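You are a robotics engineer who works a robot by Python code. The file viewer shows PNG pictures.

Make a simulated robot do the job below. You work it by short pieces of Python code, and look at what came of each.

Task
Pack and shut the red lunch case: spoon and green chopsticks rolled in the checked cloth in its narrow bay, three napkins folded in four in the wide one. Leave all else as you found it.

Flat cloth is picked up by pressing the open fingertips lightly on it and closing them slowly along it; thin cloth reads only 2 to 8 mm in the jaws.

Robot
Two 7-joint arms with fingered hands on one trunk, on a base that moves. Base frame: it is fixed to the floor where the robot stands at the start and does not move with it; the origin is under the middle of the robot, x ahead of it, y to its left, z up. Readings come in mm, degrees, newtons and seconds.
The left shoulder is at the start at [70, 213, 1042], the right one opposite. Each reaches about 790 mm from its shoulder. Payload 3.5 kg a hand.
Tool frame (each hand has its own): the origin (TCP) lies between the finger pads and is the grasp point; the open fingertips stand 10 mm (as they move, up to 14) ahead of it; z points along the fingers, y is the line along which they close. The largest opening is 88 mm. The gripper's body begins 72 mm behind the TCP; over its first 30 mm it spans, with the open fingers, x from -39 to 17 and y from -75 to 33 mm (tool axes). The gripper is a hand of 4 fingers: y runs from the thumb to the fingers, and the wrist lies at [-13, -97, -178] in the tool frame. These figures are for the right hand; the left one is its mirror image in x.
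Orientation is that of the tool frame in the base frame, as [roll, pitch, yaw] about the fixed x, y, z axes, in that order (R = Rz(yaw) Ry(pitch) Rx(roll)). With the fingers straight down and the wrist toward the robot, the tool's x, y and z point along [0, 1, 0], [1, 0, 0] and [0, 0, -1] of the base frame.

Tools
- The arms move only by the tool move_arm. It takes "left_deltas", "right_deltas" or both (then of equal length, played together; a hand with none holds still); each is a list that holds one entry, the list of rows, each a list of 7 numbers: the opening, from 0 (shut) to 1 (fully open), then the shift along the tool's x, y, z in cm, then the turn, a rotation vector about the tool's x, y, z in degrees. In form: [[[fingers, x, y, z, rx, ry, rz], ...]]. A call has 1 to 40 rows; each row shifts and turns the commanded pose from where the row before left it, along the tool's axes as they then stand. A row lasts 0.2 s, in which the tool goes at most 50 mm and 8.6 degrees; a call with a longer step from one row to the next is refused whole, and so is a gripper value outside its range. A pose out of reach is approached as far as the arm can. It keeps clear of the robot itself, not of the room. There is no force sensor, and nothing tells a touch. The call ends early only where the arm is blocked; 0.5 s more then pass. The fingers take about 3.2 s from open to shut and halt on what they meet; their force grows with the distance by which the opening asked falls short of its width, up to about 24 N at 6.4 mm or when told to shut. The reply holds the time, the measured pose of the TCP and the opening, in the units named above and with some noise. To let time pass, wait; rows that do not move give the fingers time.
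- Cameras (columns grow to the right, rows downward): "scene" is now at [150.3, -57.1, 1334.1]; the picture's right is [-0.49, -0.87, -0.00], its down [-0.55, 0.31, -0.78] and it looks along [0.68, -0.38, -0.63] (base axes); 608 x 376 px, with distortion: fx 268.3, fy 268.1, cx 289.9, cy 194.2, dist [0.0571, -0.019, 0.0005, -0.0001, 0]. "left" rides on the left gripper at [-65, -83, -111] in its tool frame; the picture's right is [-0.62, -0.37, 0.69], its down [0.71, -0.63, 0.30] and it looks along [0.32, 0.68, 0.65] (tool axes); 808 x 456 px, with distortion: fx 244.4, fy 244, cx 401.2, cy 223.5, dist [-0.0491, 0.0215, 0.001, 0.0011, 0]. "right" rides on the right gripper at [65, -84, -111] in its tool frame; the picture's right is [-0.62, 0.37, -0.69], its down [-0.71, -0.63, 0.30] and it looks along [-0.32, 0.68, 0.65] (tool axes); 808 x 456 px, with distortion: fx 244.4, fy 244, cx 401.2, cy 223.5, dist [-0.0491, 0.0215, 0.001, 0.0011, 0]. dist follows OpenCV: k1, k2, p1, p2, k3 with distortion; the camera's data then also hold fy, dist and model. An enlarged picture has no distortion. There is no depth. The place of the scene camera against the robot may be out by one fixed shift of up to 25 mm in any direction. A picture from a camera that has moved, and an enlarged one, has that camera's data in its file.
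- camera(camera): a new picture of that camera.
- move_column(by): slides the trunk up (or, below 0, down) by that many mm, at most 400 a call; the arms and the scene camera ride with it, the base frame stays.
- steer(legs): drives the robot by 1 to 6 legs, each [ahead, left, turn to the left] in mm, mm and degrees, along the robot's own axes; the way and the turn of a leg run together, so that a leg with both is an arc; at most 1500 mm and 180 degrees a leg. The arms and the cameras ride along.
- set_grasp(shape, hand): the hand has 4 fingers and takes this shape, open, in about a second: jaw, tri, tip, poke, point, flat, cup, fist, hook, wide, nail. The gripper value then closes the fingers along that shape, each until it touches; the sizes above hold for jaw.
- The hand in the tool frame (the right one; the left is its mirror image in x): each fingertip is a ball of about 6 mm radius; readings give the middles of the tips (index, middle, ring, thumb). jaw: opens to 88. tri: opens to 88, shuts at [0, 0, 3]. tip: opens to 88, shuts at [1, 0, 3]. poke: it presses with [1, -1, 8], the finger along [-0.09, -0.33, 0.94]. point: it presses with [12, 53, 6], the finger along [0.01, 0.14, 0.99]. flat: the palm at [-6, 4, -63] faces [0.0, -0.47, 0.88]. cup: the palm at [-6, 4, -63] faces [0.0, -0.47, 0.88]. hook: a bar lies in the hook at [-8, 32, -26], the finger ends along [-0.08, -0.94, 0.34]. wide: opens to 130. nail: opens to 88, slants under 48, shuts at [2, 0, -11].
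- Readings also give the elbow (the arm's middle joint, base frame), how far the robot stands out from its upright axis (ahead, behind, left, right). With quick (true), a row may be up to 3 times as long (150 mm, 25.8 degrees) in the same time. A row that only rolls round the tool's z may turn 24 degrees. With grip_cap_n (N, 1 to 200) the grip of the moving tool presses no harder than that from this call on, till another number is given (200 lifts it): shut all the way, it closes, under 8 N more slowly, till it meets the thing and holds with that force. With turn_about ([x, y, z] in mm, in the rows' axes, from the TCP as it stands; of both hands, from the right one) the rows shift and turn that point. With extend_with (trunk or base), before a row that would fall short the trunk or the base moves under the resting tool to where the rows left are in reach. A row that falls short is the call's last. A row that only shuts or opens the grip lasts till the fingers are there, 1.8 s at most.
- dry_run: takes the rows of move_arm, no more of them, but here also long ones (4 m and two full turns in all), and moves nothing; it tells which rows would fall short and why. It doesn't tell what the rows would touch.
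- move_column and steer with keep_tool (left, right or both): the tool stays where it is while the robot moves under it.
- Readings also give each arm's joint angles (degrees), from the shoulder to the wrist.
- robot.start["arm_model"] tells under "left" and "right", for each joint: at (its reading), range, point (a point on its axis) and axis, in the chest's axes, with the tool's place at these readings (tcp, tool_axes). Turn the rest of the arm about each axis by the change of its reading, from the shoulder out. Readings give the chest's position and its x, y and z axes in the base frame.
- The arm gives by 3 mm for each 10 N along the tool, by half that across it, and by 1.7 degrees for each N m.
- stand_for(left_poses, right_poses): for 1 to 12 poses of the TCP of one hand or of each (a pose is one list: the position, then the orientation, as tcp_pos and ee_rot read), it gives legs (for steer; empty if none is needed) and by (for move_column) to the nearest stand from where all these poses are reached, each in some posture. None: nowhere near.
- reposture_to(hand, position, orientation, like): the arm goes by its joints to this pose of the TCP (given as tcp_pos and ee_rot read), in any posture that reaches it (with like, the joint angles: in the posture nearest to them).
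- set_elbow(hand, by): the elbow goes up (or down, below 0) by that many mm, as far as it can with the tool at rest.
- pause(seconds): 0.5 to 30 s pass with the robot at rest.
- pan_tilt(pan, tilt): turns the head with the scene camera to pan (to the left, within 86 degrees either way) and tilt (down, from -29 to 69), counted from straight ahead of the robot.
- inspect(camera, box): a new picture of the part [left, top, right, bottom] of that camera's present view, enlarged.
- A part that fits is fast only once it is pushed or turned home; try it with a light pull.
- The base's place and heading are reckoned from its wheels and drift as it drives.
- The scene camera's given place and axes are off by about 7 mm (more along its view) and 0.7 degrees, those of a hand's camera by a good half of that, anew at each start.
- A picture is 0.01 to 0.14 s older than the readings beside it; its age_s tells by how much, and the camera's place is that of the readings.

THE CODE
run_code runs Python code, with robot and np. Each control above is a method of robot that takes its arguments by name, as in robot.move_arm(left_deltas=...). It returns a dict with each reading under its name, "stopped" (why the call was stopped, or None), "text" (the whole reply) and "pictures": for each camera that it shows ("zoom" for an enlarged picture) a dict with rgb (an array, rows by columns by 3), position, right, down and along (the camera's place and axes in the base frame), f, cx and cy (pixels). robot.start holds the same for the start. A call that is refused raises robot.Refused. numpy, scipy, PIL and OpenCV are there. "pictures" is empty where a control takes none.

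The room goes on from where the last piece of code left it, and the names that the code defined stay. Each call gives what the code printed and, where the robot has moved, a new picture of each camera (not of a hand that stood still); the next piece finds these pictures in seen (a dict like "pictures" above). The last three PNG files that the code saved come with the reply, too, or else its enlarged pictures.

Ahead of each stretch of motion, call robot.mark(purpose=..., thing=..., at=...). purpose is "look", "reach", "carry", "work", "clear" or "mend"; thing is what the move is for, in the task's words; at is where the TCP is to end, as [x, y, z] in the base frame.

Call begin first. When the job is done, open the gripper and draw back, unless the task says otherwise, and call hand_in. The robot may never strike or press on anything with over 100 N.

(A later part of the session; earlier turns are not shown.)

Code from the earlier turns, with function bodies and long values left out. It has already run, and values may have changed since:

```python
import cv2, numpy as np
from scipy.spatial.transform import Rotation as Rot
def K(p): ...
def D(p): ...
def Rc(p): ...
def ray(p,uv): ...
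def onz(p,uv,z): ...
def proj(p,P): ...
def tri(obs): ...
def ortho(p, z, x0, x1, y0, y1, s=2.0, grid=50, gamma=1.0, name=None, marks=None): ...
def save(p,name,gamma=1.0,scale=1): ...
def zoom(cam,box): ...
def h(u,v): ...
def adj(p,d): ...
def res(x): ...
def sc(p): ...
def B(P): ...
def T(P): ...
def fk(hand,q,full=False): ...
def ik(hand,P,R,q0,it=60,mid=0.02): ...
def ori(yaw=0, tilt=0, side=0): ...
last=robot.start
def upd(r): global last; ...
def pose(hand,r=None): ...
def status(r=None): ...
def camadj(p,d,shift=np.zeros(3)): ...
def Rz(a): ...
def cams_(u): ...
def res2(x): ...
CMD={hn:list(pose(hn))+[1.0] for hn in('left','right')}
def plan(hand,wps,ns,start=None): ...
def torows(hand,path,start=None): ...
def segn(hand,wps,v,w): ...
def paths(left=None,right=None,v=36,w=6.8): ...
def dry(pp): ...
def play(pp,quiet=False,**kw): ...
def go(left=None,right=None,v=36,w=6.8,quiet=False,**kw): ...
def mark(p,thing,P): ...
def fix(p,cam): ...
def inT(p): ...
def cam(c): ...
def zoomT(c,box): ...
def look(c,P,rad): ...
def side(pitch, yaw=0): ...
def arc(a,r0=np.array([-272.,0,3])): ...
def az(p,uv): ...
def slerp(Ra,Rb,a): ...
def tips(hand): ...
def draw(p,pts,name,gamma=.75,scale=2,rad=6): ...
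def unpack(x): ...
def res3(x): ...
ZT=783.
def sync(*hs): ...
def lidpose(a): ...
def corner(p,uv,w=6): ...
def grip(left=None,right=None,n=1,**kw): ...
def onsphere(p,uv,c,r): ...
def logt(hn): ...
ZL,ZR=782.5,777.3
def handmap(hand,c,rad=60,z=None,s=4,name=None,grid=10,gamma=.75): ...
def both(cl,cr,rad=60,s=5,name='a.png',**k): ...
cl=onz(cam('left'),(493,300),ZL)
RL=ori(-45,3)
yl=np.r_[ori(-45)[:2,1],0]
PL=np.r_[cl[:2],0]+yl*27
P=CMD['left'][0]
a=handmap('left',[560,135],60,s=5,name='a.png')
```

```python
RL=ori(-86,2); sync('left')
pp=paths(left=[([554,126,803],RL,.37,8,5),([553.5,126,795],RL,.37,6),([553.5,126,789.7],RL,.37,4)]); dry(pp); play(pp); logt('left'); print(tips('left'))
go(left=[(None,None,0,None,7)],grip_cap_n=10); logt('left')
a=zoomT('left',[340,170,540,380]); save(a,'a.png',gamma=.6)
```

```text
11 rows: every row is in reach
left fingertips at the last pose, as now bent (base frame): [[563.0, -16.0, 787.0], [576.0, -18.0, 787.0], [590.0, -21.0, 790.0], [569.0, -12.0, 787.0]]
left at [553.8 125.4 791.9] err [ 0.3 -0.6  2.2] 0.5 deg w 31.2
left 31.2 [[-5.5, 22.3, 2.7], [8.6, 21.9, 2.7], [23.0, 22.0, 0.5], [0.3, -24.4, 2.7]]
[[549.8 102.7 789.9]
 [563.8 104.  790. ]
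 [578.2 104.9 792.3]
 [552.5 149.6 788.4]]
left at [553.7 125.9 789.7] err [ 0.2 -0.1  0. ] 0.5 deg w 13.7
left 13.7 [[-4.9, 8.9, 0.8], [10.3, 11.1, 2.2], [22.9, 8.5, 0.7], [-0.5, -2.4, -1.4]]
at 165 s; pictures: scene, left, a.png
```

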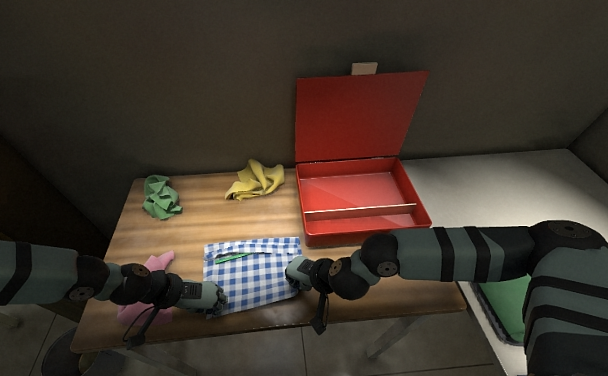

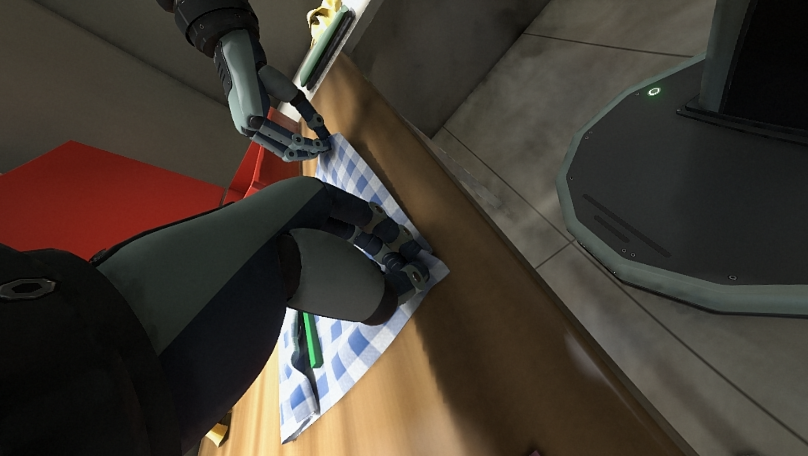

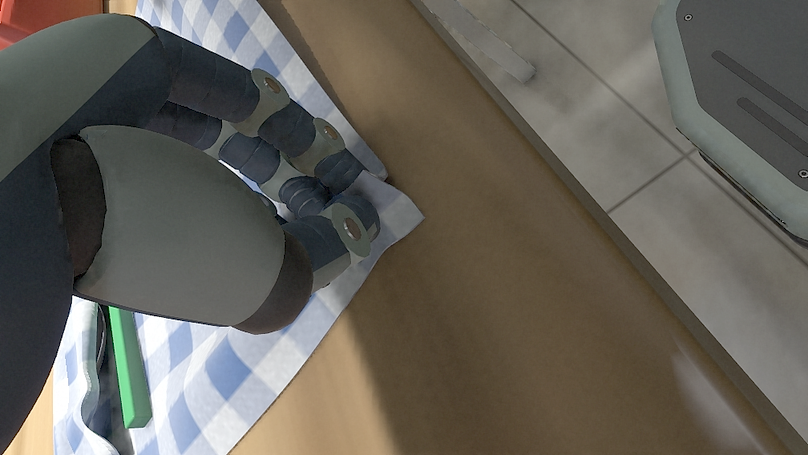

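```python
sync()
mark('work','checked cloth wound round the cutlery',[792,130,806])
pp=paths(left=[([565,130,815],ori(-80,0),0,12),([615,134,862],ori(-66,0),0,20)],right=[([578,-72,820],ori(40,0),0,12),([618,-69,858],ori(24,0,-6),0,20)])
dry(pp); play(pp); logt('left'); logt('right')
z=zoomT('scene',[185,195,325,325]); ortho(z,ZT+8,520,800,-130,200,s=3,grid=20,gamma=.8,name='a.png')
```

```text
7 rows: every row is in reach
left fingertips at the last pose, as now bent (base frame): [[626.0, -32.0, 861.0], [641.0, -31.0, 860.0], [653.0, -26.0, 862.0], [628.0, -20.0, 863.0]]
right fingertips at the last pose, as now bent (base frame): [[589.0, -212.0, 854.0], [591.0, -227.0, 857.0], [590.0, -241.0, 860.0], [579.0, -219.0, 858.0]]
left at [614.8 134.4 862. ] err [-0.2  0.4  0. ] 0.2 deg w 6.6
right at [618.7 -68.6 857.8] err [ 0.7  0.4 -0.2] 0.2 deg w 5.9
left 6.6 [[-5.4, 8.7, 3.4], [8.8, 7.2, 2.3], [22.9, 4.0, -0.1], [-1.2, -2.2, 0.3]]
right 5.9 [[5.7, 7.2, 3.3], [-8.7, 6.6, 1.8], [-22.8, 4.6, -0.3], [1.0, -2.9, 0.1]]
at 168 s; pictures: scene, right, left, a.png
```

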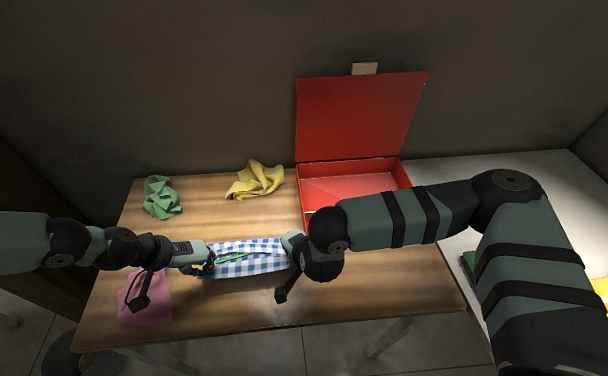

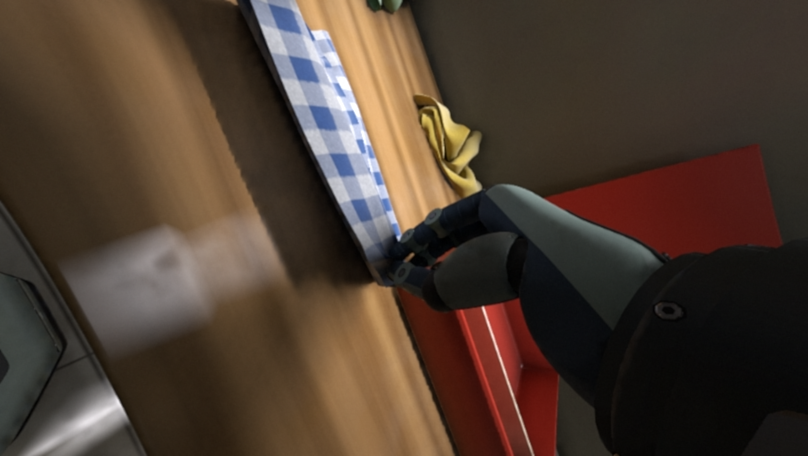

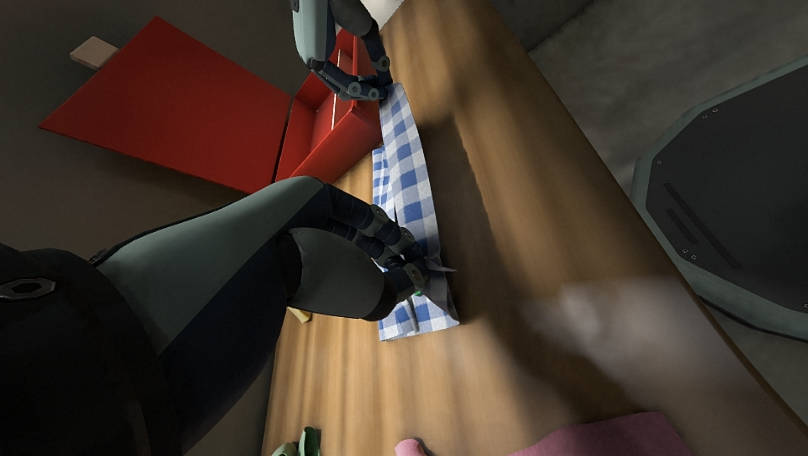

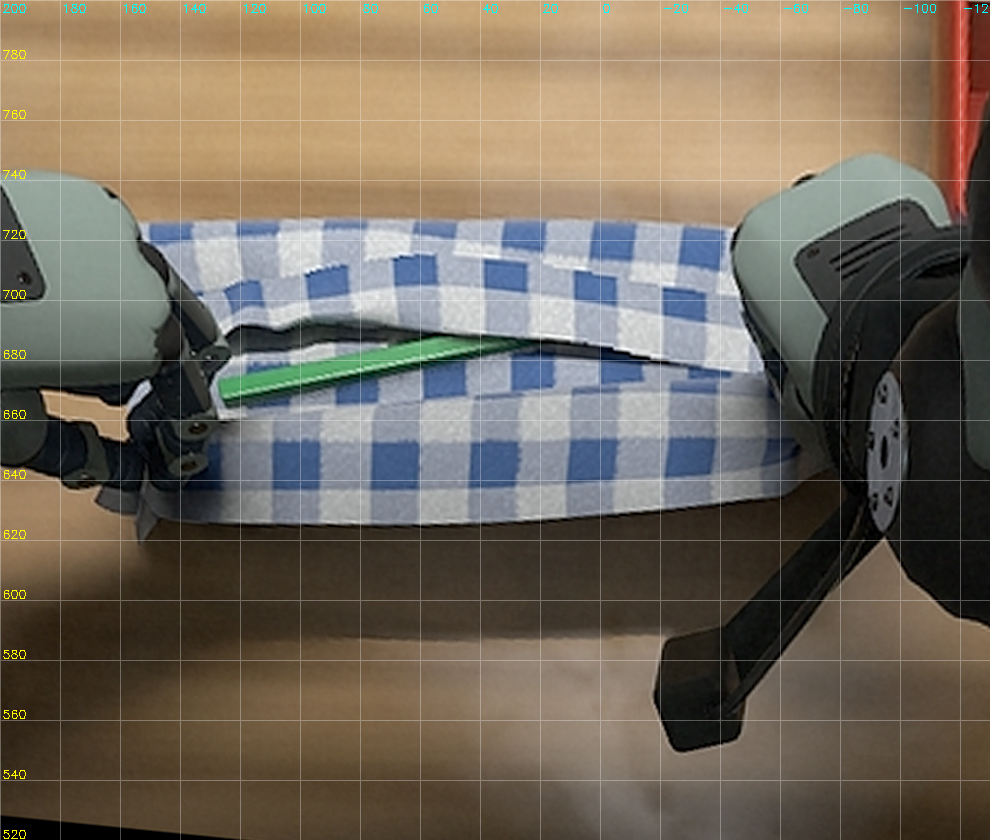

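```python
def oriv(yaw,tv=0,sd=0): return Rot.from_euler('y',-tv,degrees=True).as_matrix()@Rot.from_euler('x',sd,degrees=True).as_matrix()@ori(yaw)
L=[([672,136,893],oriv(-64,-10),0,22),([735,136,882],oriv(-62,-20),0,20),([778,136,845],oriv(-60,-30),0,16),([793,136,818],oriv(-60,-34),0,10)]
R=[([665,-66,882],oriv(20,-10,-12),0,22),([720,-64,872],oriv(15,-20,-20),0,20),([760,-63,838],oriv(10,-30,-24),0,16),([773,-63,812],oriv(8,-34,-25),0,10)]
pp=paths(left=L,right=R); r=dry(pp)
```

```text
15 rows: left hand would fall short: row 13, 14, 15 (row 13: the arm is stretched; short by 9.0 mm and 1.0 degrees; no clear posture reaches the last pose from here; it does with the base 100.0 mm ahead and 0.0 to the left; it does with the tool turned by [6.0, -28.0, -8.0] degrees about the base axes; with extend_with the robot looks for a place from which the rows are in reach)
right hand would fall short: row 12, 13, 14, 15 (row 12: joint 2 at its end (1 is at the shoulder); short by 6.0 mm and 1.0 degrees; another posture of the arm reaches the last pose; with extend_with the robot looks for a place from which the rows are in reach)
left fingertips at the last pose, as now bent (base frame): [[798.0, -72.0, 815.0], [810.0, -68.0, 809.0], [822.0, -60.0, 805.0], [801.0, -62.0, 819.0]]
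right fingertips at the last pose, as now bent (base frame): [[738.0, -247.0, 803.0], [739.0, -261.0, 808.0], [
at 168 s; pictures: scene
```

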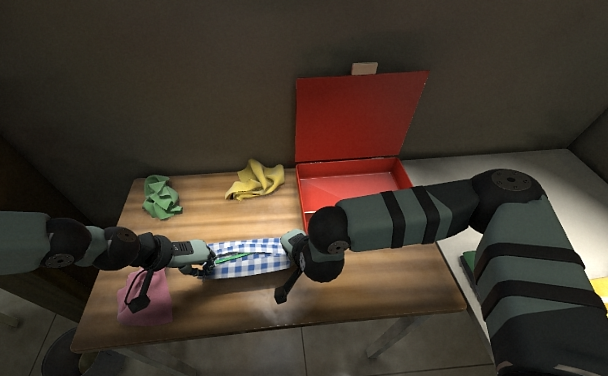

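```python
def ok(pp):
    n=len(next(iter(pp.values()))); idx=list(range(n)) if n<=40 else sorted(set(np.linspace(0,n-1,40).round().astype(int)))
    t=robot.dry_run(**{k+'_deltas':[torows(k,[x[i] for i in idx])] for k,x in pp.items()})['text']
    good='fall short' not in t
    if not good: print(n,'rows:',' | '.join(l[:260] for l in t.split('\n') if 'fall short' in l))
    return good
for tl,tr in((-22,-24),(-16,-18),(-10,-12),(0,-5)):
    L=[([672,136,893],oriv(-60,tl*.4),0,22),([735,136,882],oriv(-54,tl*.7),0,20),([778,136,845],oriv(-48,tl),0,16),([793,136,816],oriv(-45,tl),0,10)]
    R=[([665,-66,882],oriv(20,tr*.4,-12),0,22),([720,-64,872],oriv(15,tr*.7,-20),0,20),([760,-63,838],oriv(10,tr,-23),0,16),([773,-63,811],oriv(8,tr,-24),0,10)]
    pp=paths(left=L,right=R)
    if ok(pp): print(tl,tr); play(pp); break
logt('left'); logt('right')
z=zoomT('scene',[185,185,325,300]); ortho(z,ZT+8,600,860,-130,200,s=3,grid=20,gamma=.8,name='a.png')
```

```text
-22 -24
left at [793.5 136.6 815.5] err [ 0.5  0.6 -0.5] 0.2 deg w 3.5
right at [775.7 -60.5 810.5] err [ 2.7  2.5 -0.5] 0.4 deg w 5.5
left 3.5 [[-5.4, 8.7, 3.4], [8.8, 4.7, 1.6], [22.6, 3.8, -0.1], [-0.1, -2.2, 0.1]]
right 5.5 [[4.9, 8.3, 3.4], [-8.7, 6.6, 1.8], [-23.1, 2.7, -0.3], [1.0, -2.9, 0.1]]
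at 173 s; pictures: scene, right, left, a.png
```

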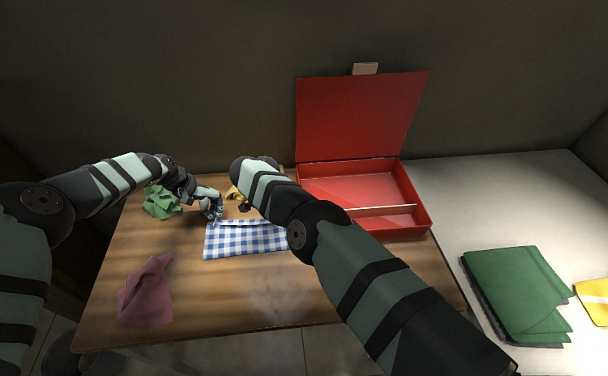

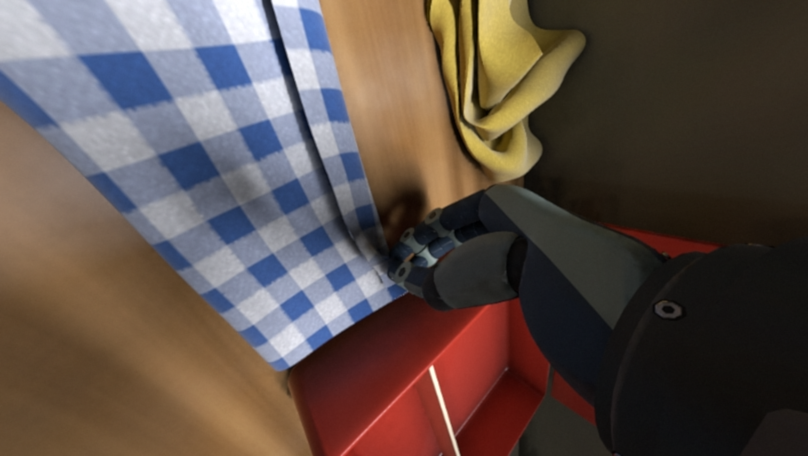

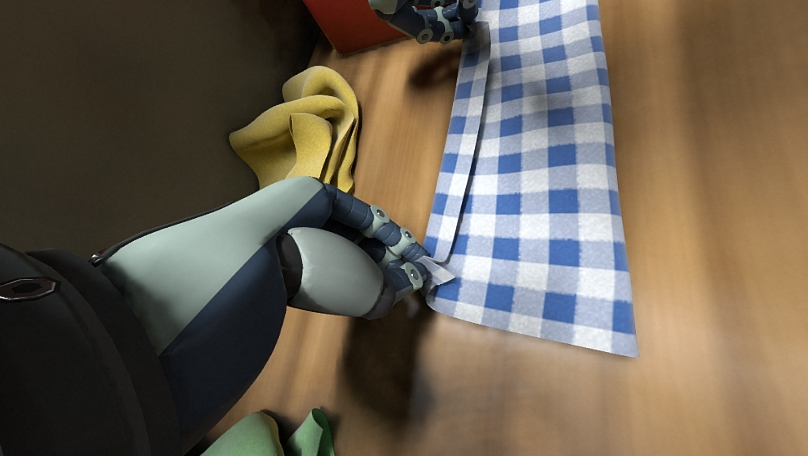

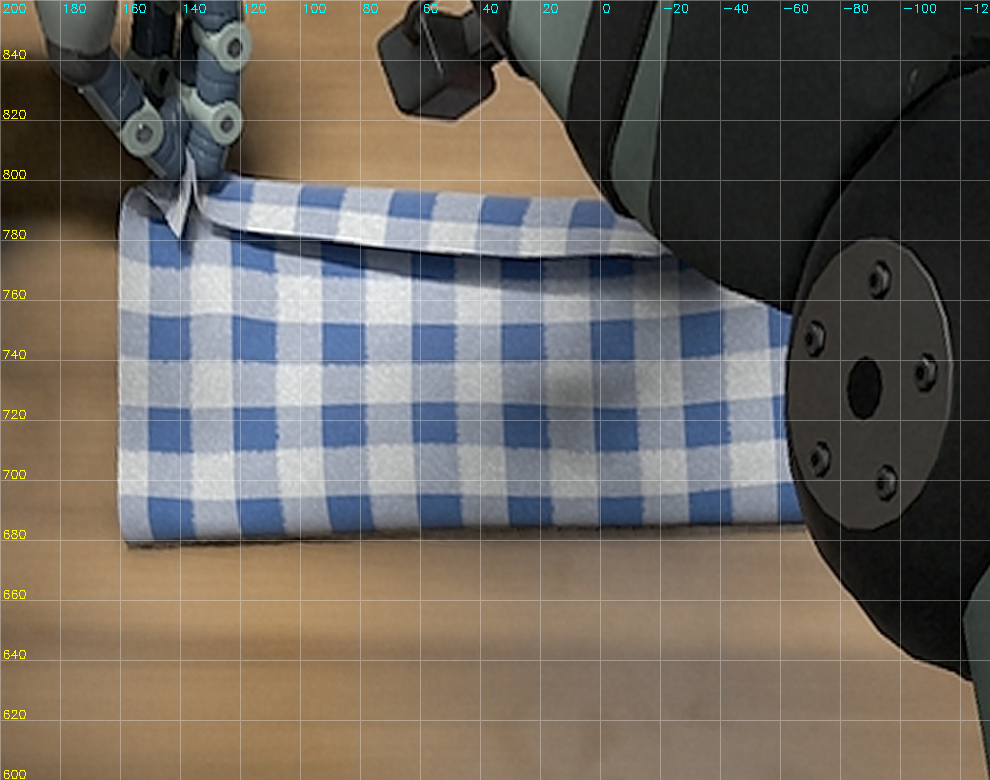

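```python
sync()
PL,PR=CMD['left'][0],CMD['right'][0]
go(left=[(PL+[9,0,-10],None,0,6)],right=[(PR+[8,0,-10],None,0,6)])
mark('clear','checked cloth',[720,-40,870])
PL,PR=CMD['left'][0],CMD['right'][0]
pp=paths(left=[(PL+[1,0,2],None,.22,None,2),(PL+[6,6,35],None,.3,16),([760,250,900],ori(-30),.4,30)],
   right=[(PR+[1,1,2],None,.22,None,2),(PR+[4,8,35],None,.3,16),([715,-40,880],ori(15),.7,24)])
if ok(pp): play(pp)
z=zoomT('scene',[185,185,325,300]); ortho(z,ZT+8,600,860,-130,200,s=3,grid=20,gamma=.8,name='a.png')
z=look('right',[740,40,ZT],130); save(z,'b.png',gamma=.7,scale=1.5)
z=look('left',[740,70,ZT],100); save(z,'c.png',gamma=.7,scale=1.5)
```

```text
left at [800.1 136.9 808.5] err [-2.5  0.2  3. ] 0.1 deg w 3.5
right at [776.3 -62.3 805.8] err [-7.3 -1.8  5.3] 0.1 deg w 5.5
left at [756.6 250.4 904. ] err [-3.4  0.4  4. ] 0.5 deg w 33.9
right at [706.7 -42.5 886.4] err [-8.3 -2.5  6.4] 0.5 deg w 57.3
at 181 s; pictures: scene, right, left, a.png, b.png, c.png
```

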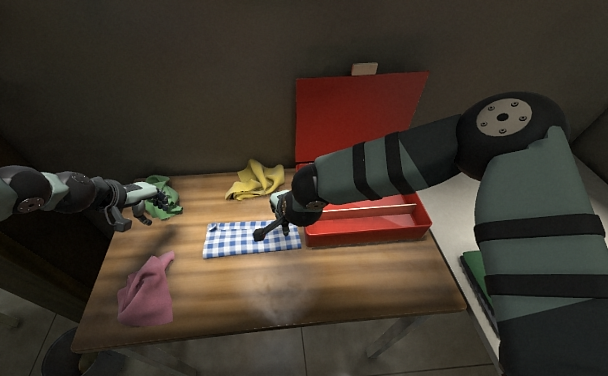

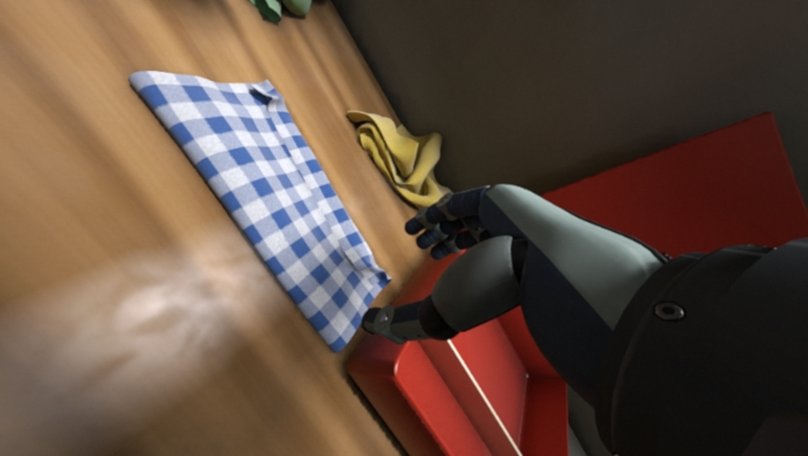

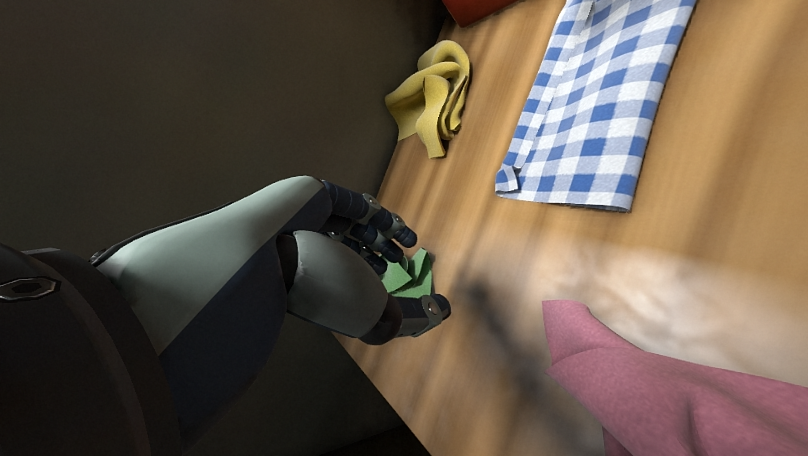

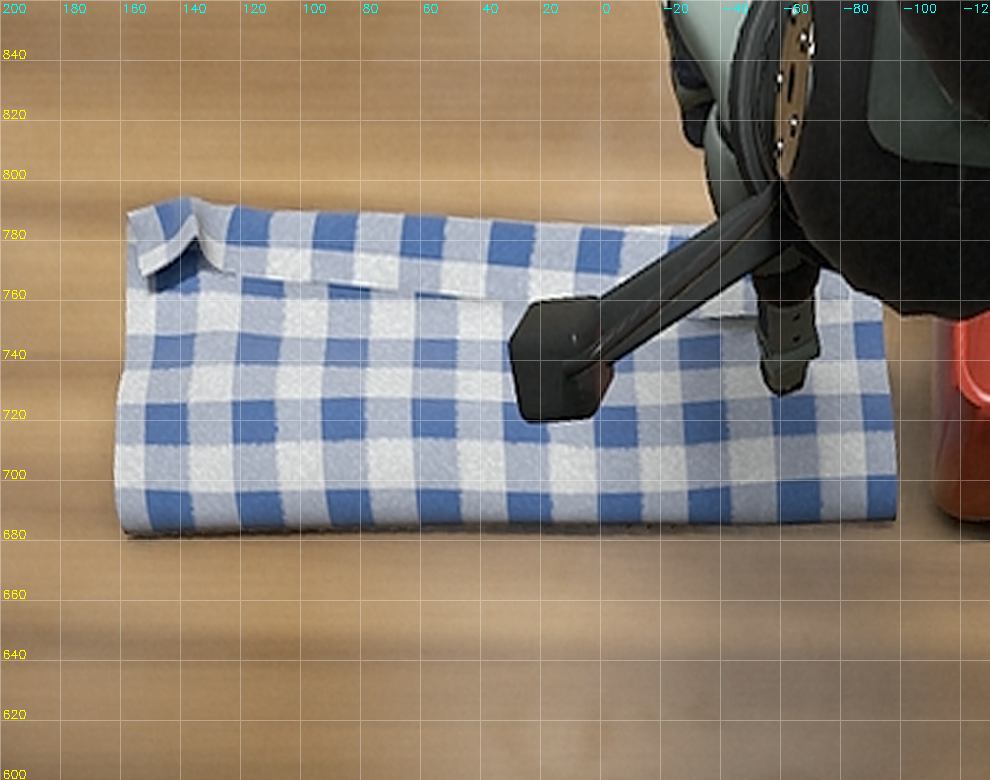

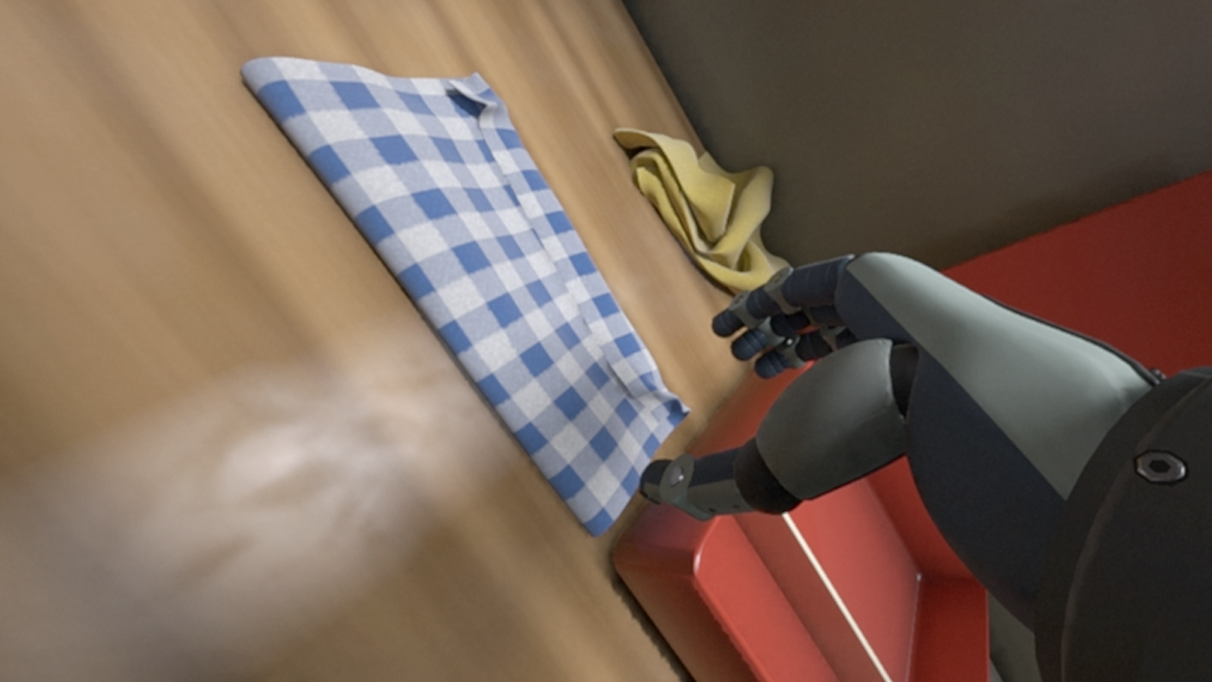

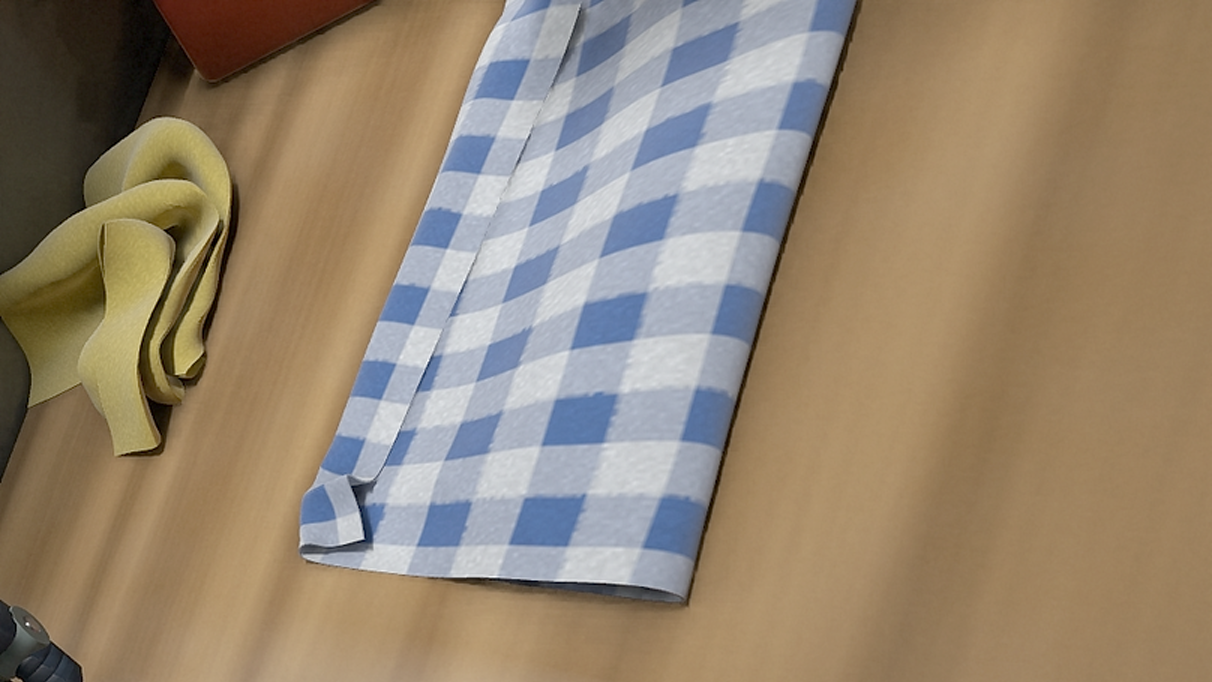

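```python
sync()
mark('reach','roll of checked cloth',[700,54,788])
pp=paths(right=[([702,35,835],ori(3),.66,26),([701,54,803],ori(0),.66,16)])
if ok(pp): play(pp)
logt('right')
handmap('right',[715,60],90,z=ZR+6,s=4,name='a.png')
```

```text
right at [701.5  54.7 801.4] err [ 0.5  0.7 -1.6] 0.6 deg w 57.3
right 57.3 [[5.1, 35.1, 3.5], [-8.7, 35.3, 3.1], [-23.3, 34.9, 0.8], [0.0, -36.9, 2.8]]
at 183 s; pictures: scene, right, a.png
```

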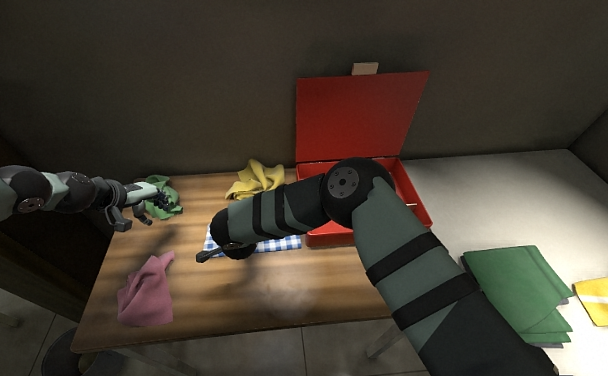

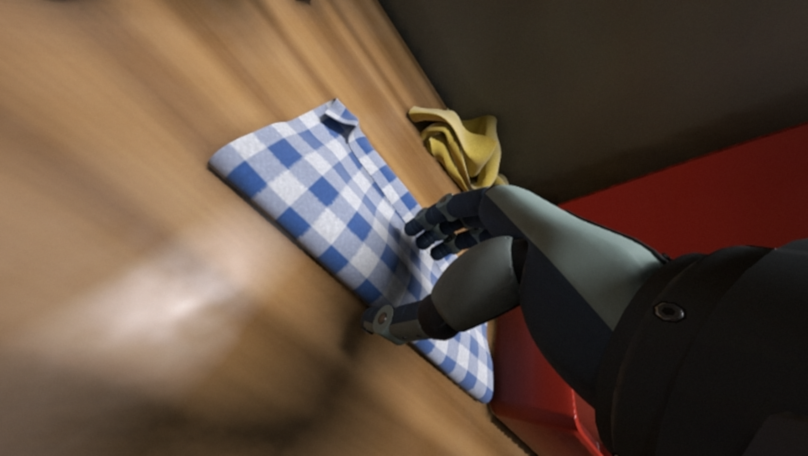

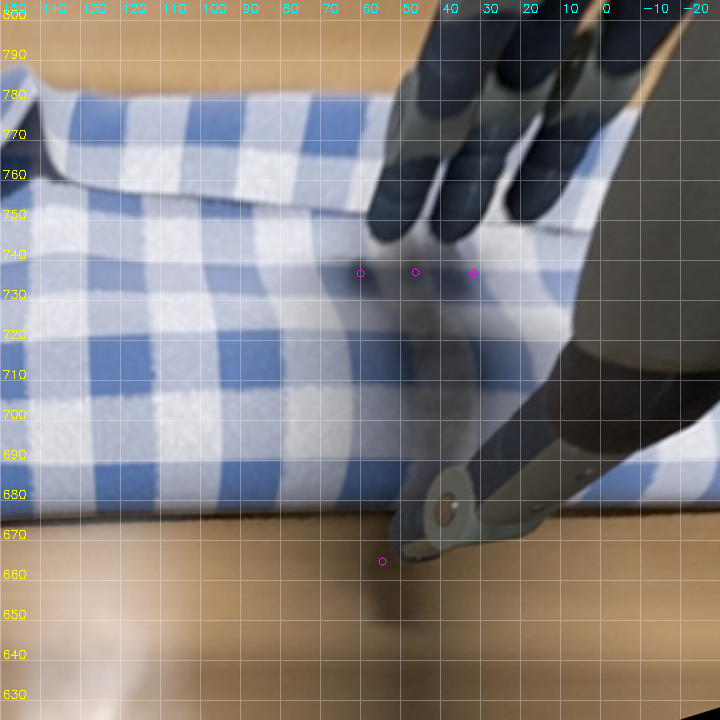

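```python
sync('right')
go(right=[([702,55,786.3],ori(0),None,6)]); logt('right')
go(right=[(None,None,0,None,9)],grip_cap_n=9); logt('right')
save(cam('right'),'a.png',gamma=.7)
mark('work','roll of checked cloth',[790,55,795])
go(right=[([706,55,812],None,0,8)]); logt('right')
z=look('left',[715,60,ZT+20],120); save(z,'c.png',gamma=.7,scale=1.5)
```

```text
right at [702.5  54.8 786.4] err [ 0.5 -0.2  0.1] 0.2 deg w 57.3
right 57.3 [[5.1, 35.1, 3.5], [-8.7, 35.3, 3.1], [-23.3, 34.9, 0.8], [0.0, -36.9, 2.8]]
right at [702.4  54.9 787. ] err [ 0.4 -0.1  0.7] 0.2 deg w 16.8
right 16.8 [[5.0, 14.3, 3.5], [-8.5, 15.0, 3.4], [-23.2, 12.9, 0.1], [-0.2, -10.7, 2.2]]
right at [706.1  54.2 812.7] err [ 0.1 -0.8  0.7] 0.1 deg w 6.6
right 6.6 [[4.9, 8.1, 3.2], [-9.9, 10.1, 3.5], [-22.8, 10.2, 0.2], [0.8, -3.6, 1.0]]
at 190 s; pictures: scene, right, a.png, c.png
```

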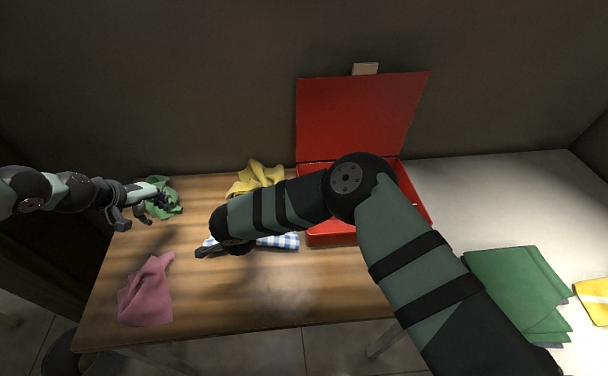

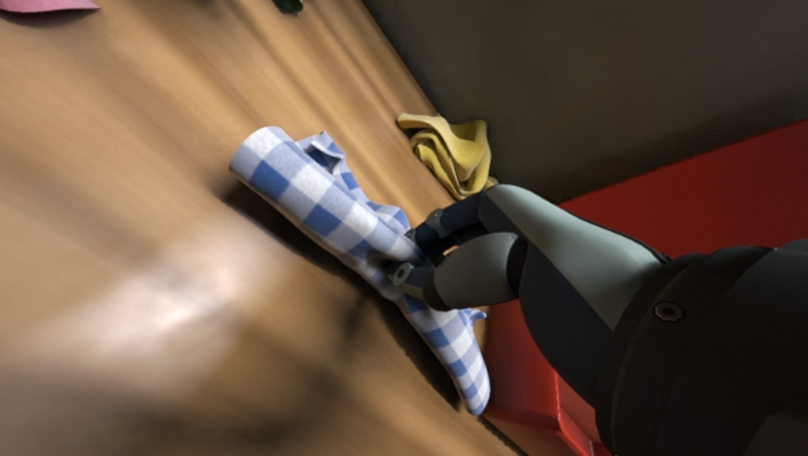

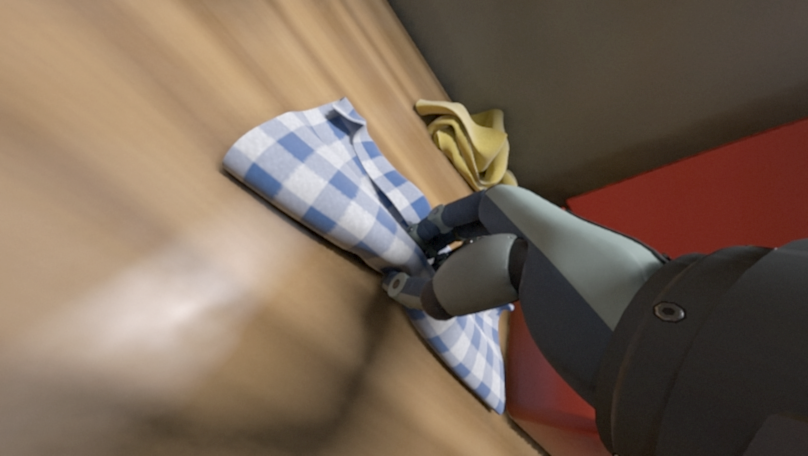

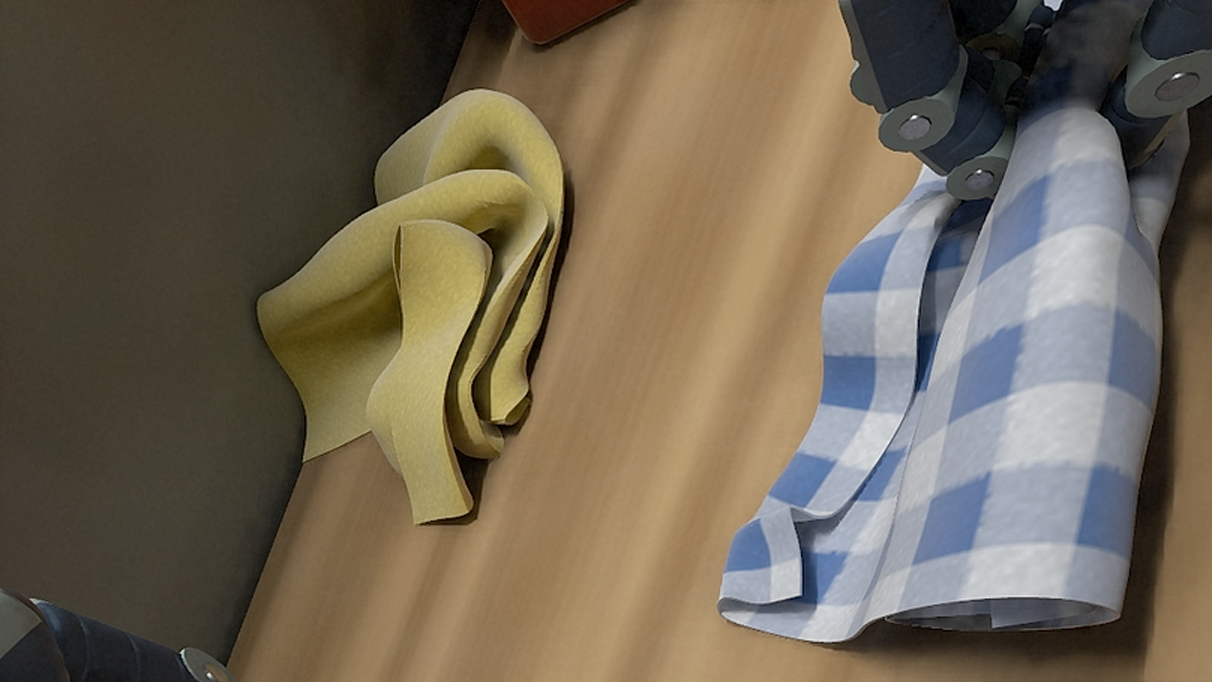

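```python
go(right=[([708,55,862],None,0,11)]); logt('right')
z=look('left',[715,90,ZT+40],110); save(z,'c.png',gamma=.7,scale=1.5)
z=zoomT('scene',[175,195,325,290]); save(z,'a.png',gamma=.7,scale=2)
```

```text
right at [707.8  54.2 862.7] err [-0.2 -0.8  0.7] 0.2 deg w 6.2
right 6.2 [[4.9, 8.1, 3.2], [-9.0, 8.1, 3.7], [-23.3, 8.1, -0.6], [0.8, -3.6, 1.0]]
at 192 s; pictures: scene, right, c.png, a.png
```

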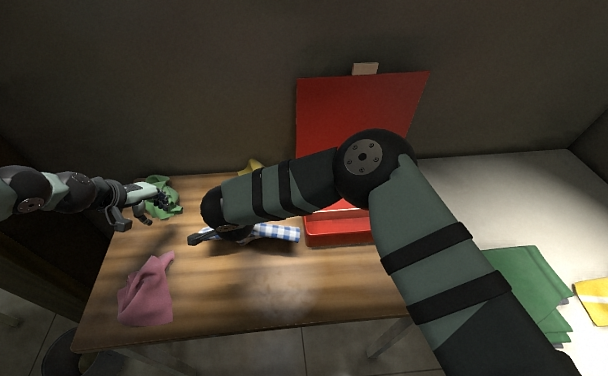

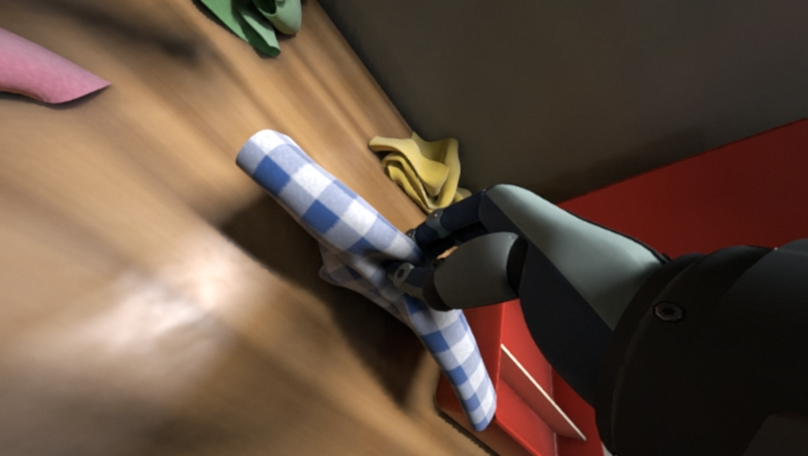

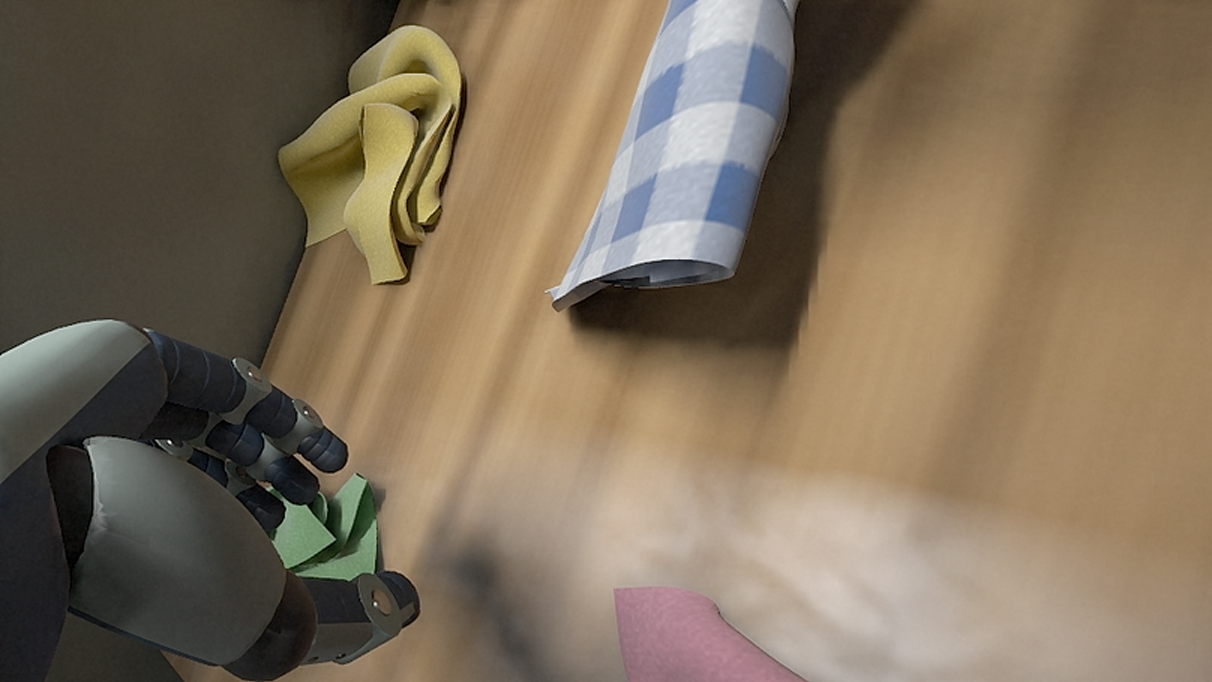

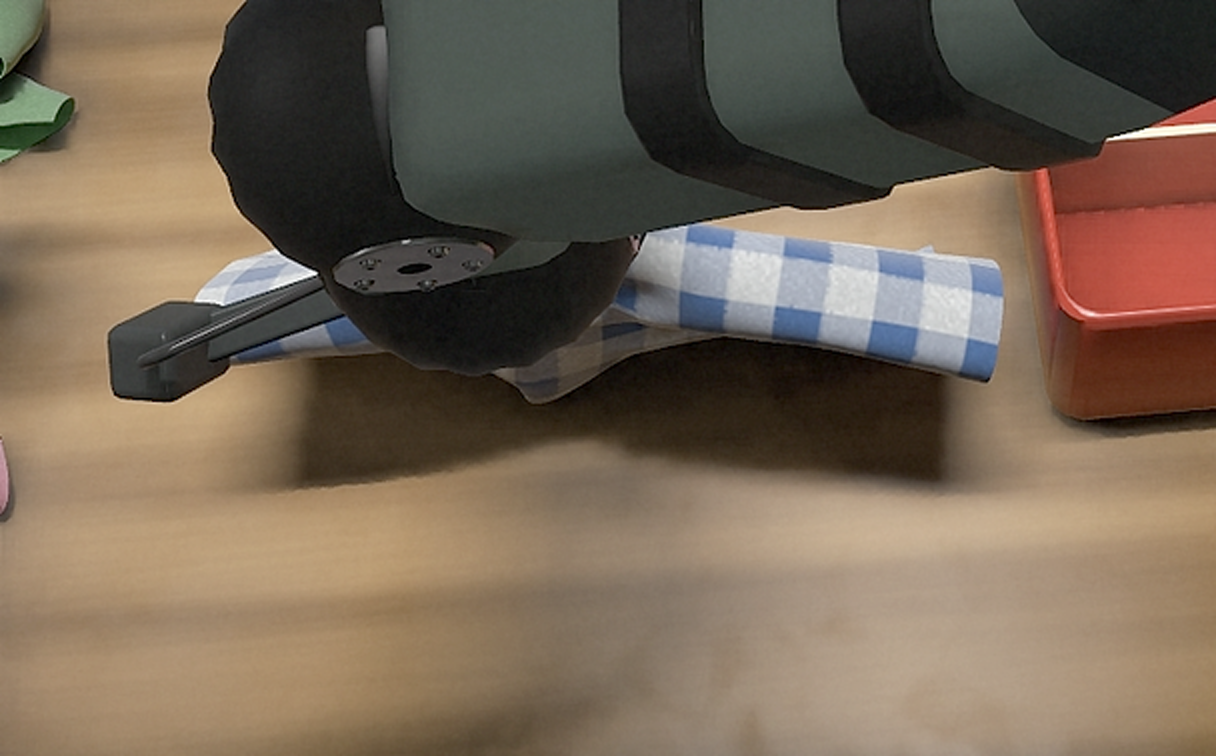

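```python
mark('work','roll of checked cloth',[760,55,799])
pp=paths(right=[([655,55,852],None,0,18),([650,55,830],None,0,11),([690,55,815],None,0,12),([735,55,808],None,0,12),([762,55,801],None,0,10)])
if ok(pp): play(pp)
logt('right')
z=look('left',[735,90,ZT+10],110); save(z,'c.png',gamma=.7,scale=1.5)
z=zoomT('scene',[175,185,325,280]); save(z,'a.png',gamma=.7,scale=2)
```

```text
right at [762.9  54.1 801.8] err [ 0.9 -0.9  0.8] 0.4 deg w 6.2
right 6.2 [[4.9, 8.1, 3.2], [-9.0, 8.1, 3.7], [-23.9, 6.6, -0.9], [0.8, -3.6, 1.0]]
at 196 s; pictures: scene, right, c.png, a.png
```

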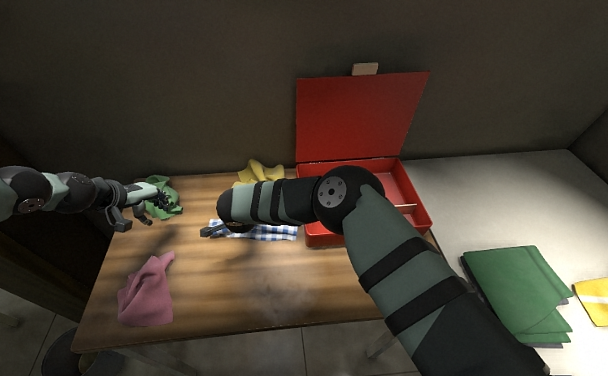

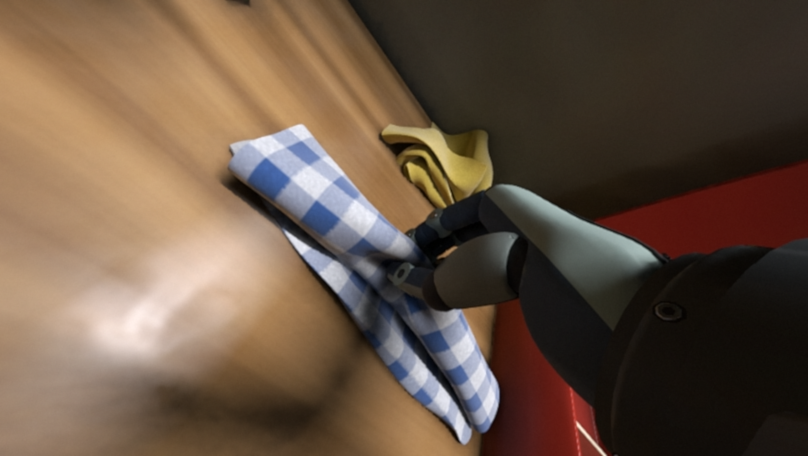

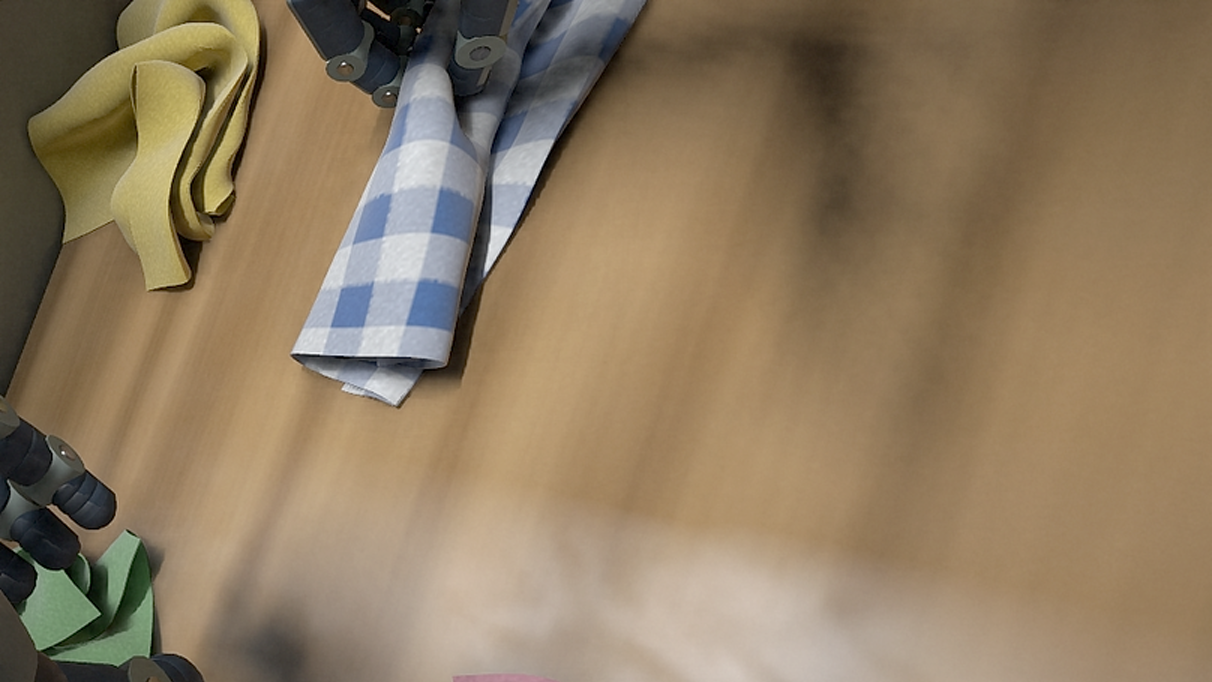

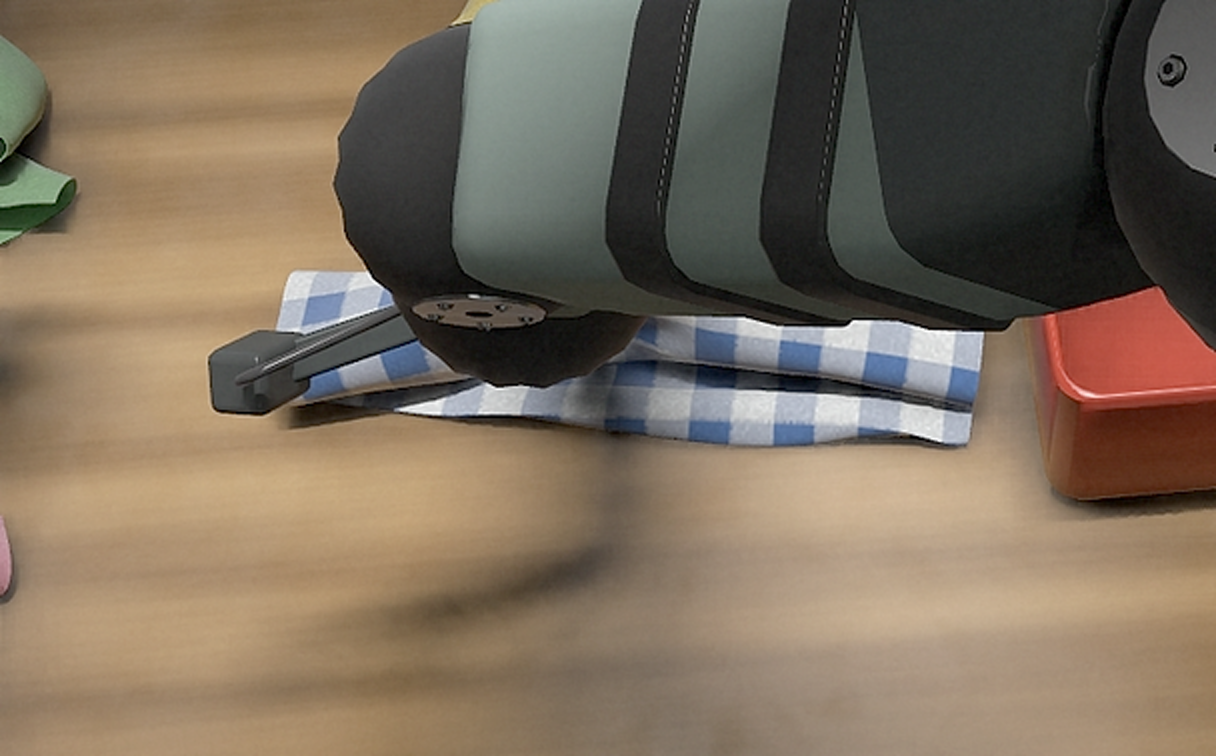

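```python
sync('right')
pp=paths(right=[([759,54,795],ori(0,3),0,6),([740,54,795],ori(0,14),0,8),([722,54,793],ori(0,24),0,8),([710,54,790.5],ori(0,30),0,7)])
if ok(pp): play(pp)
logt('right')
z=look('left',[735,90,ZT+10],110); save(z,'c.png',gamma=.7,scale=1.5)
z=zoomT('scene',[175,185,325,280]); save(z,'a.png',gamma=.7,scale=2)
```

```text
right at [710.1  54.3 791. ] err [0.1 0.3 0.5] 0.2 deg w 6.2
right 6.2 [[4.9, 9.9, 2.8], [-9.0, 8.1, 3.7], [-23.9, 6.6, -0.9], [0.8, -3.6, 1.0]]
at 200 s; pictures: scene, right, c.png, a.png
```

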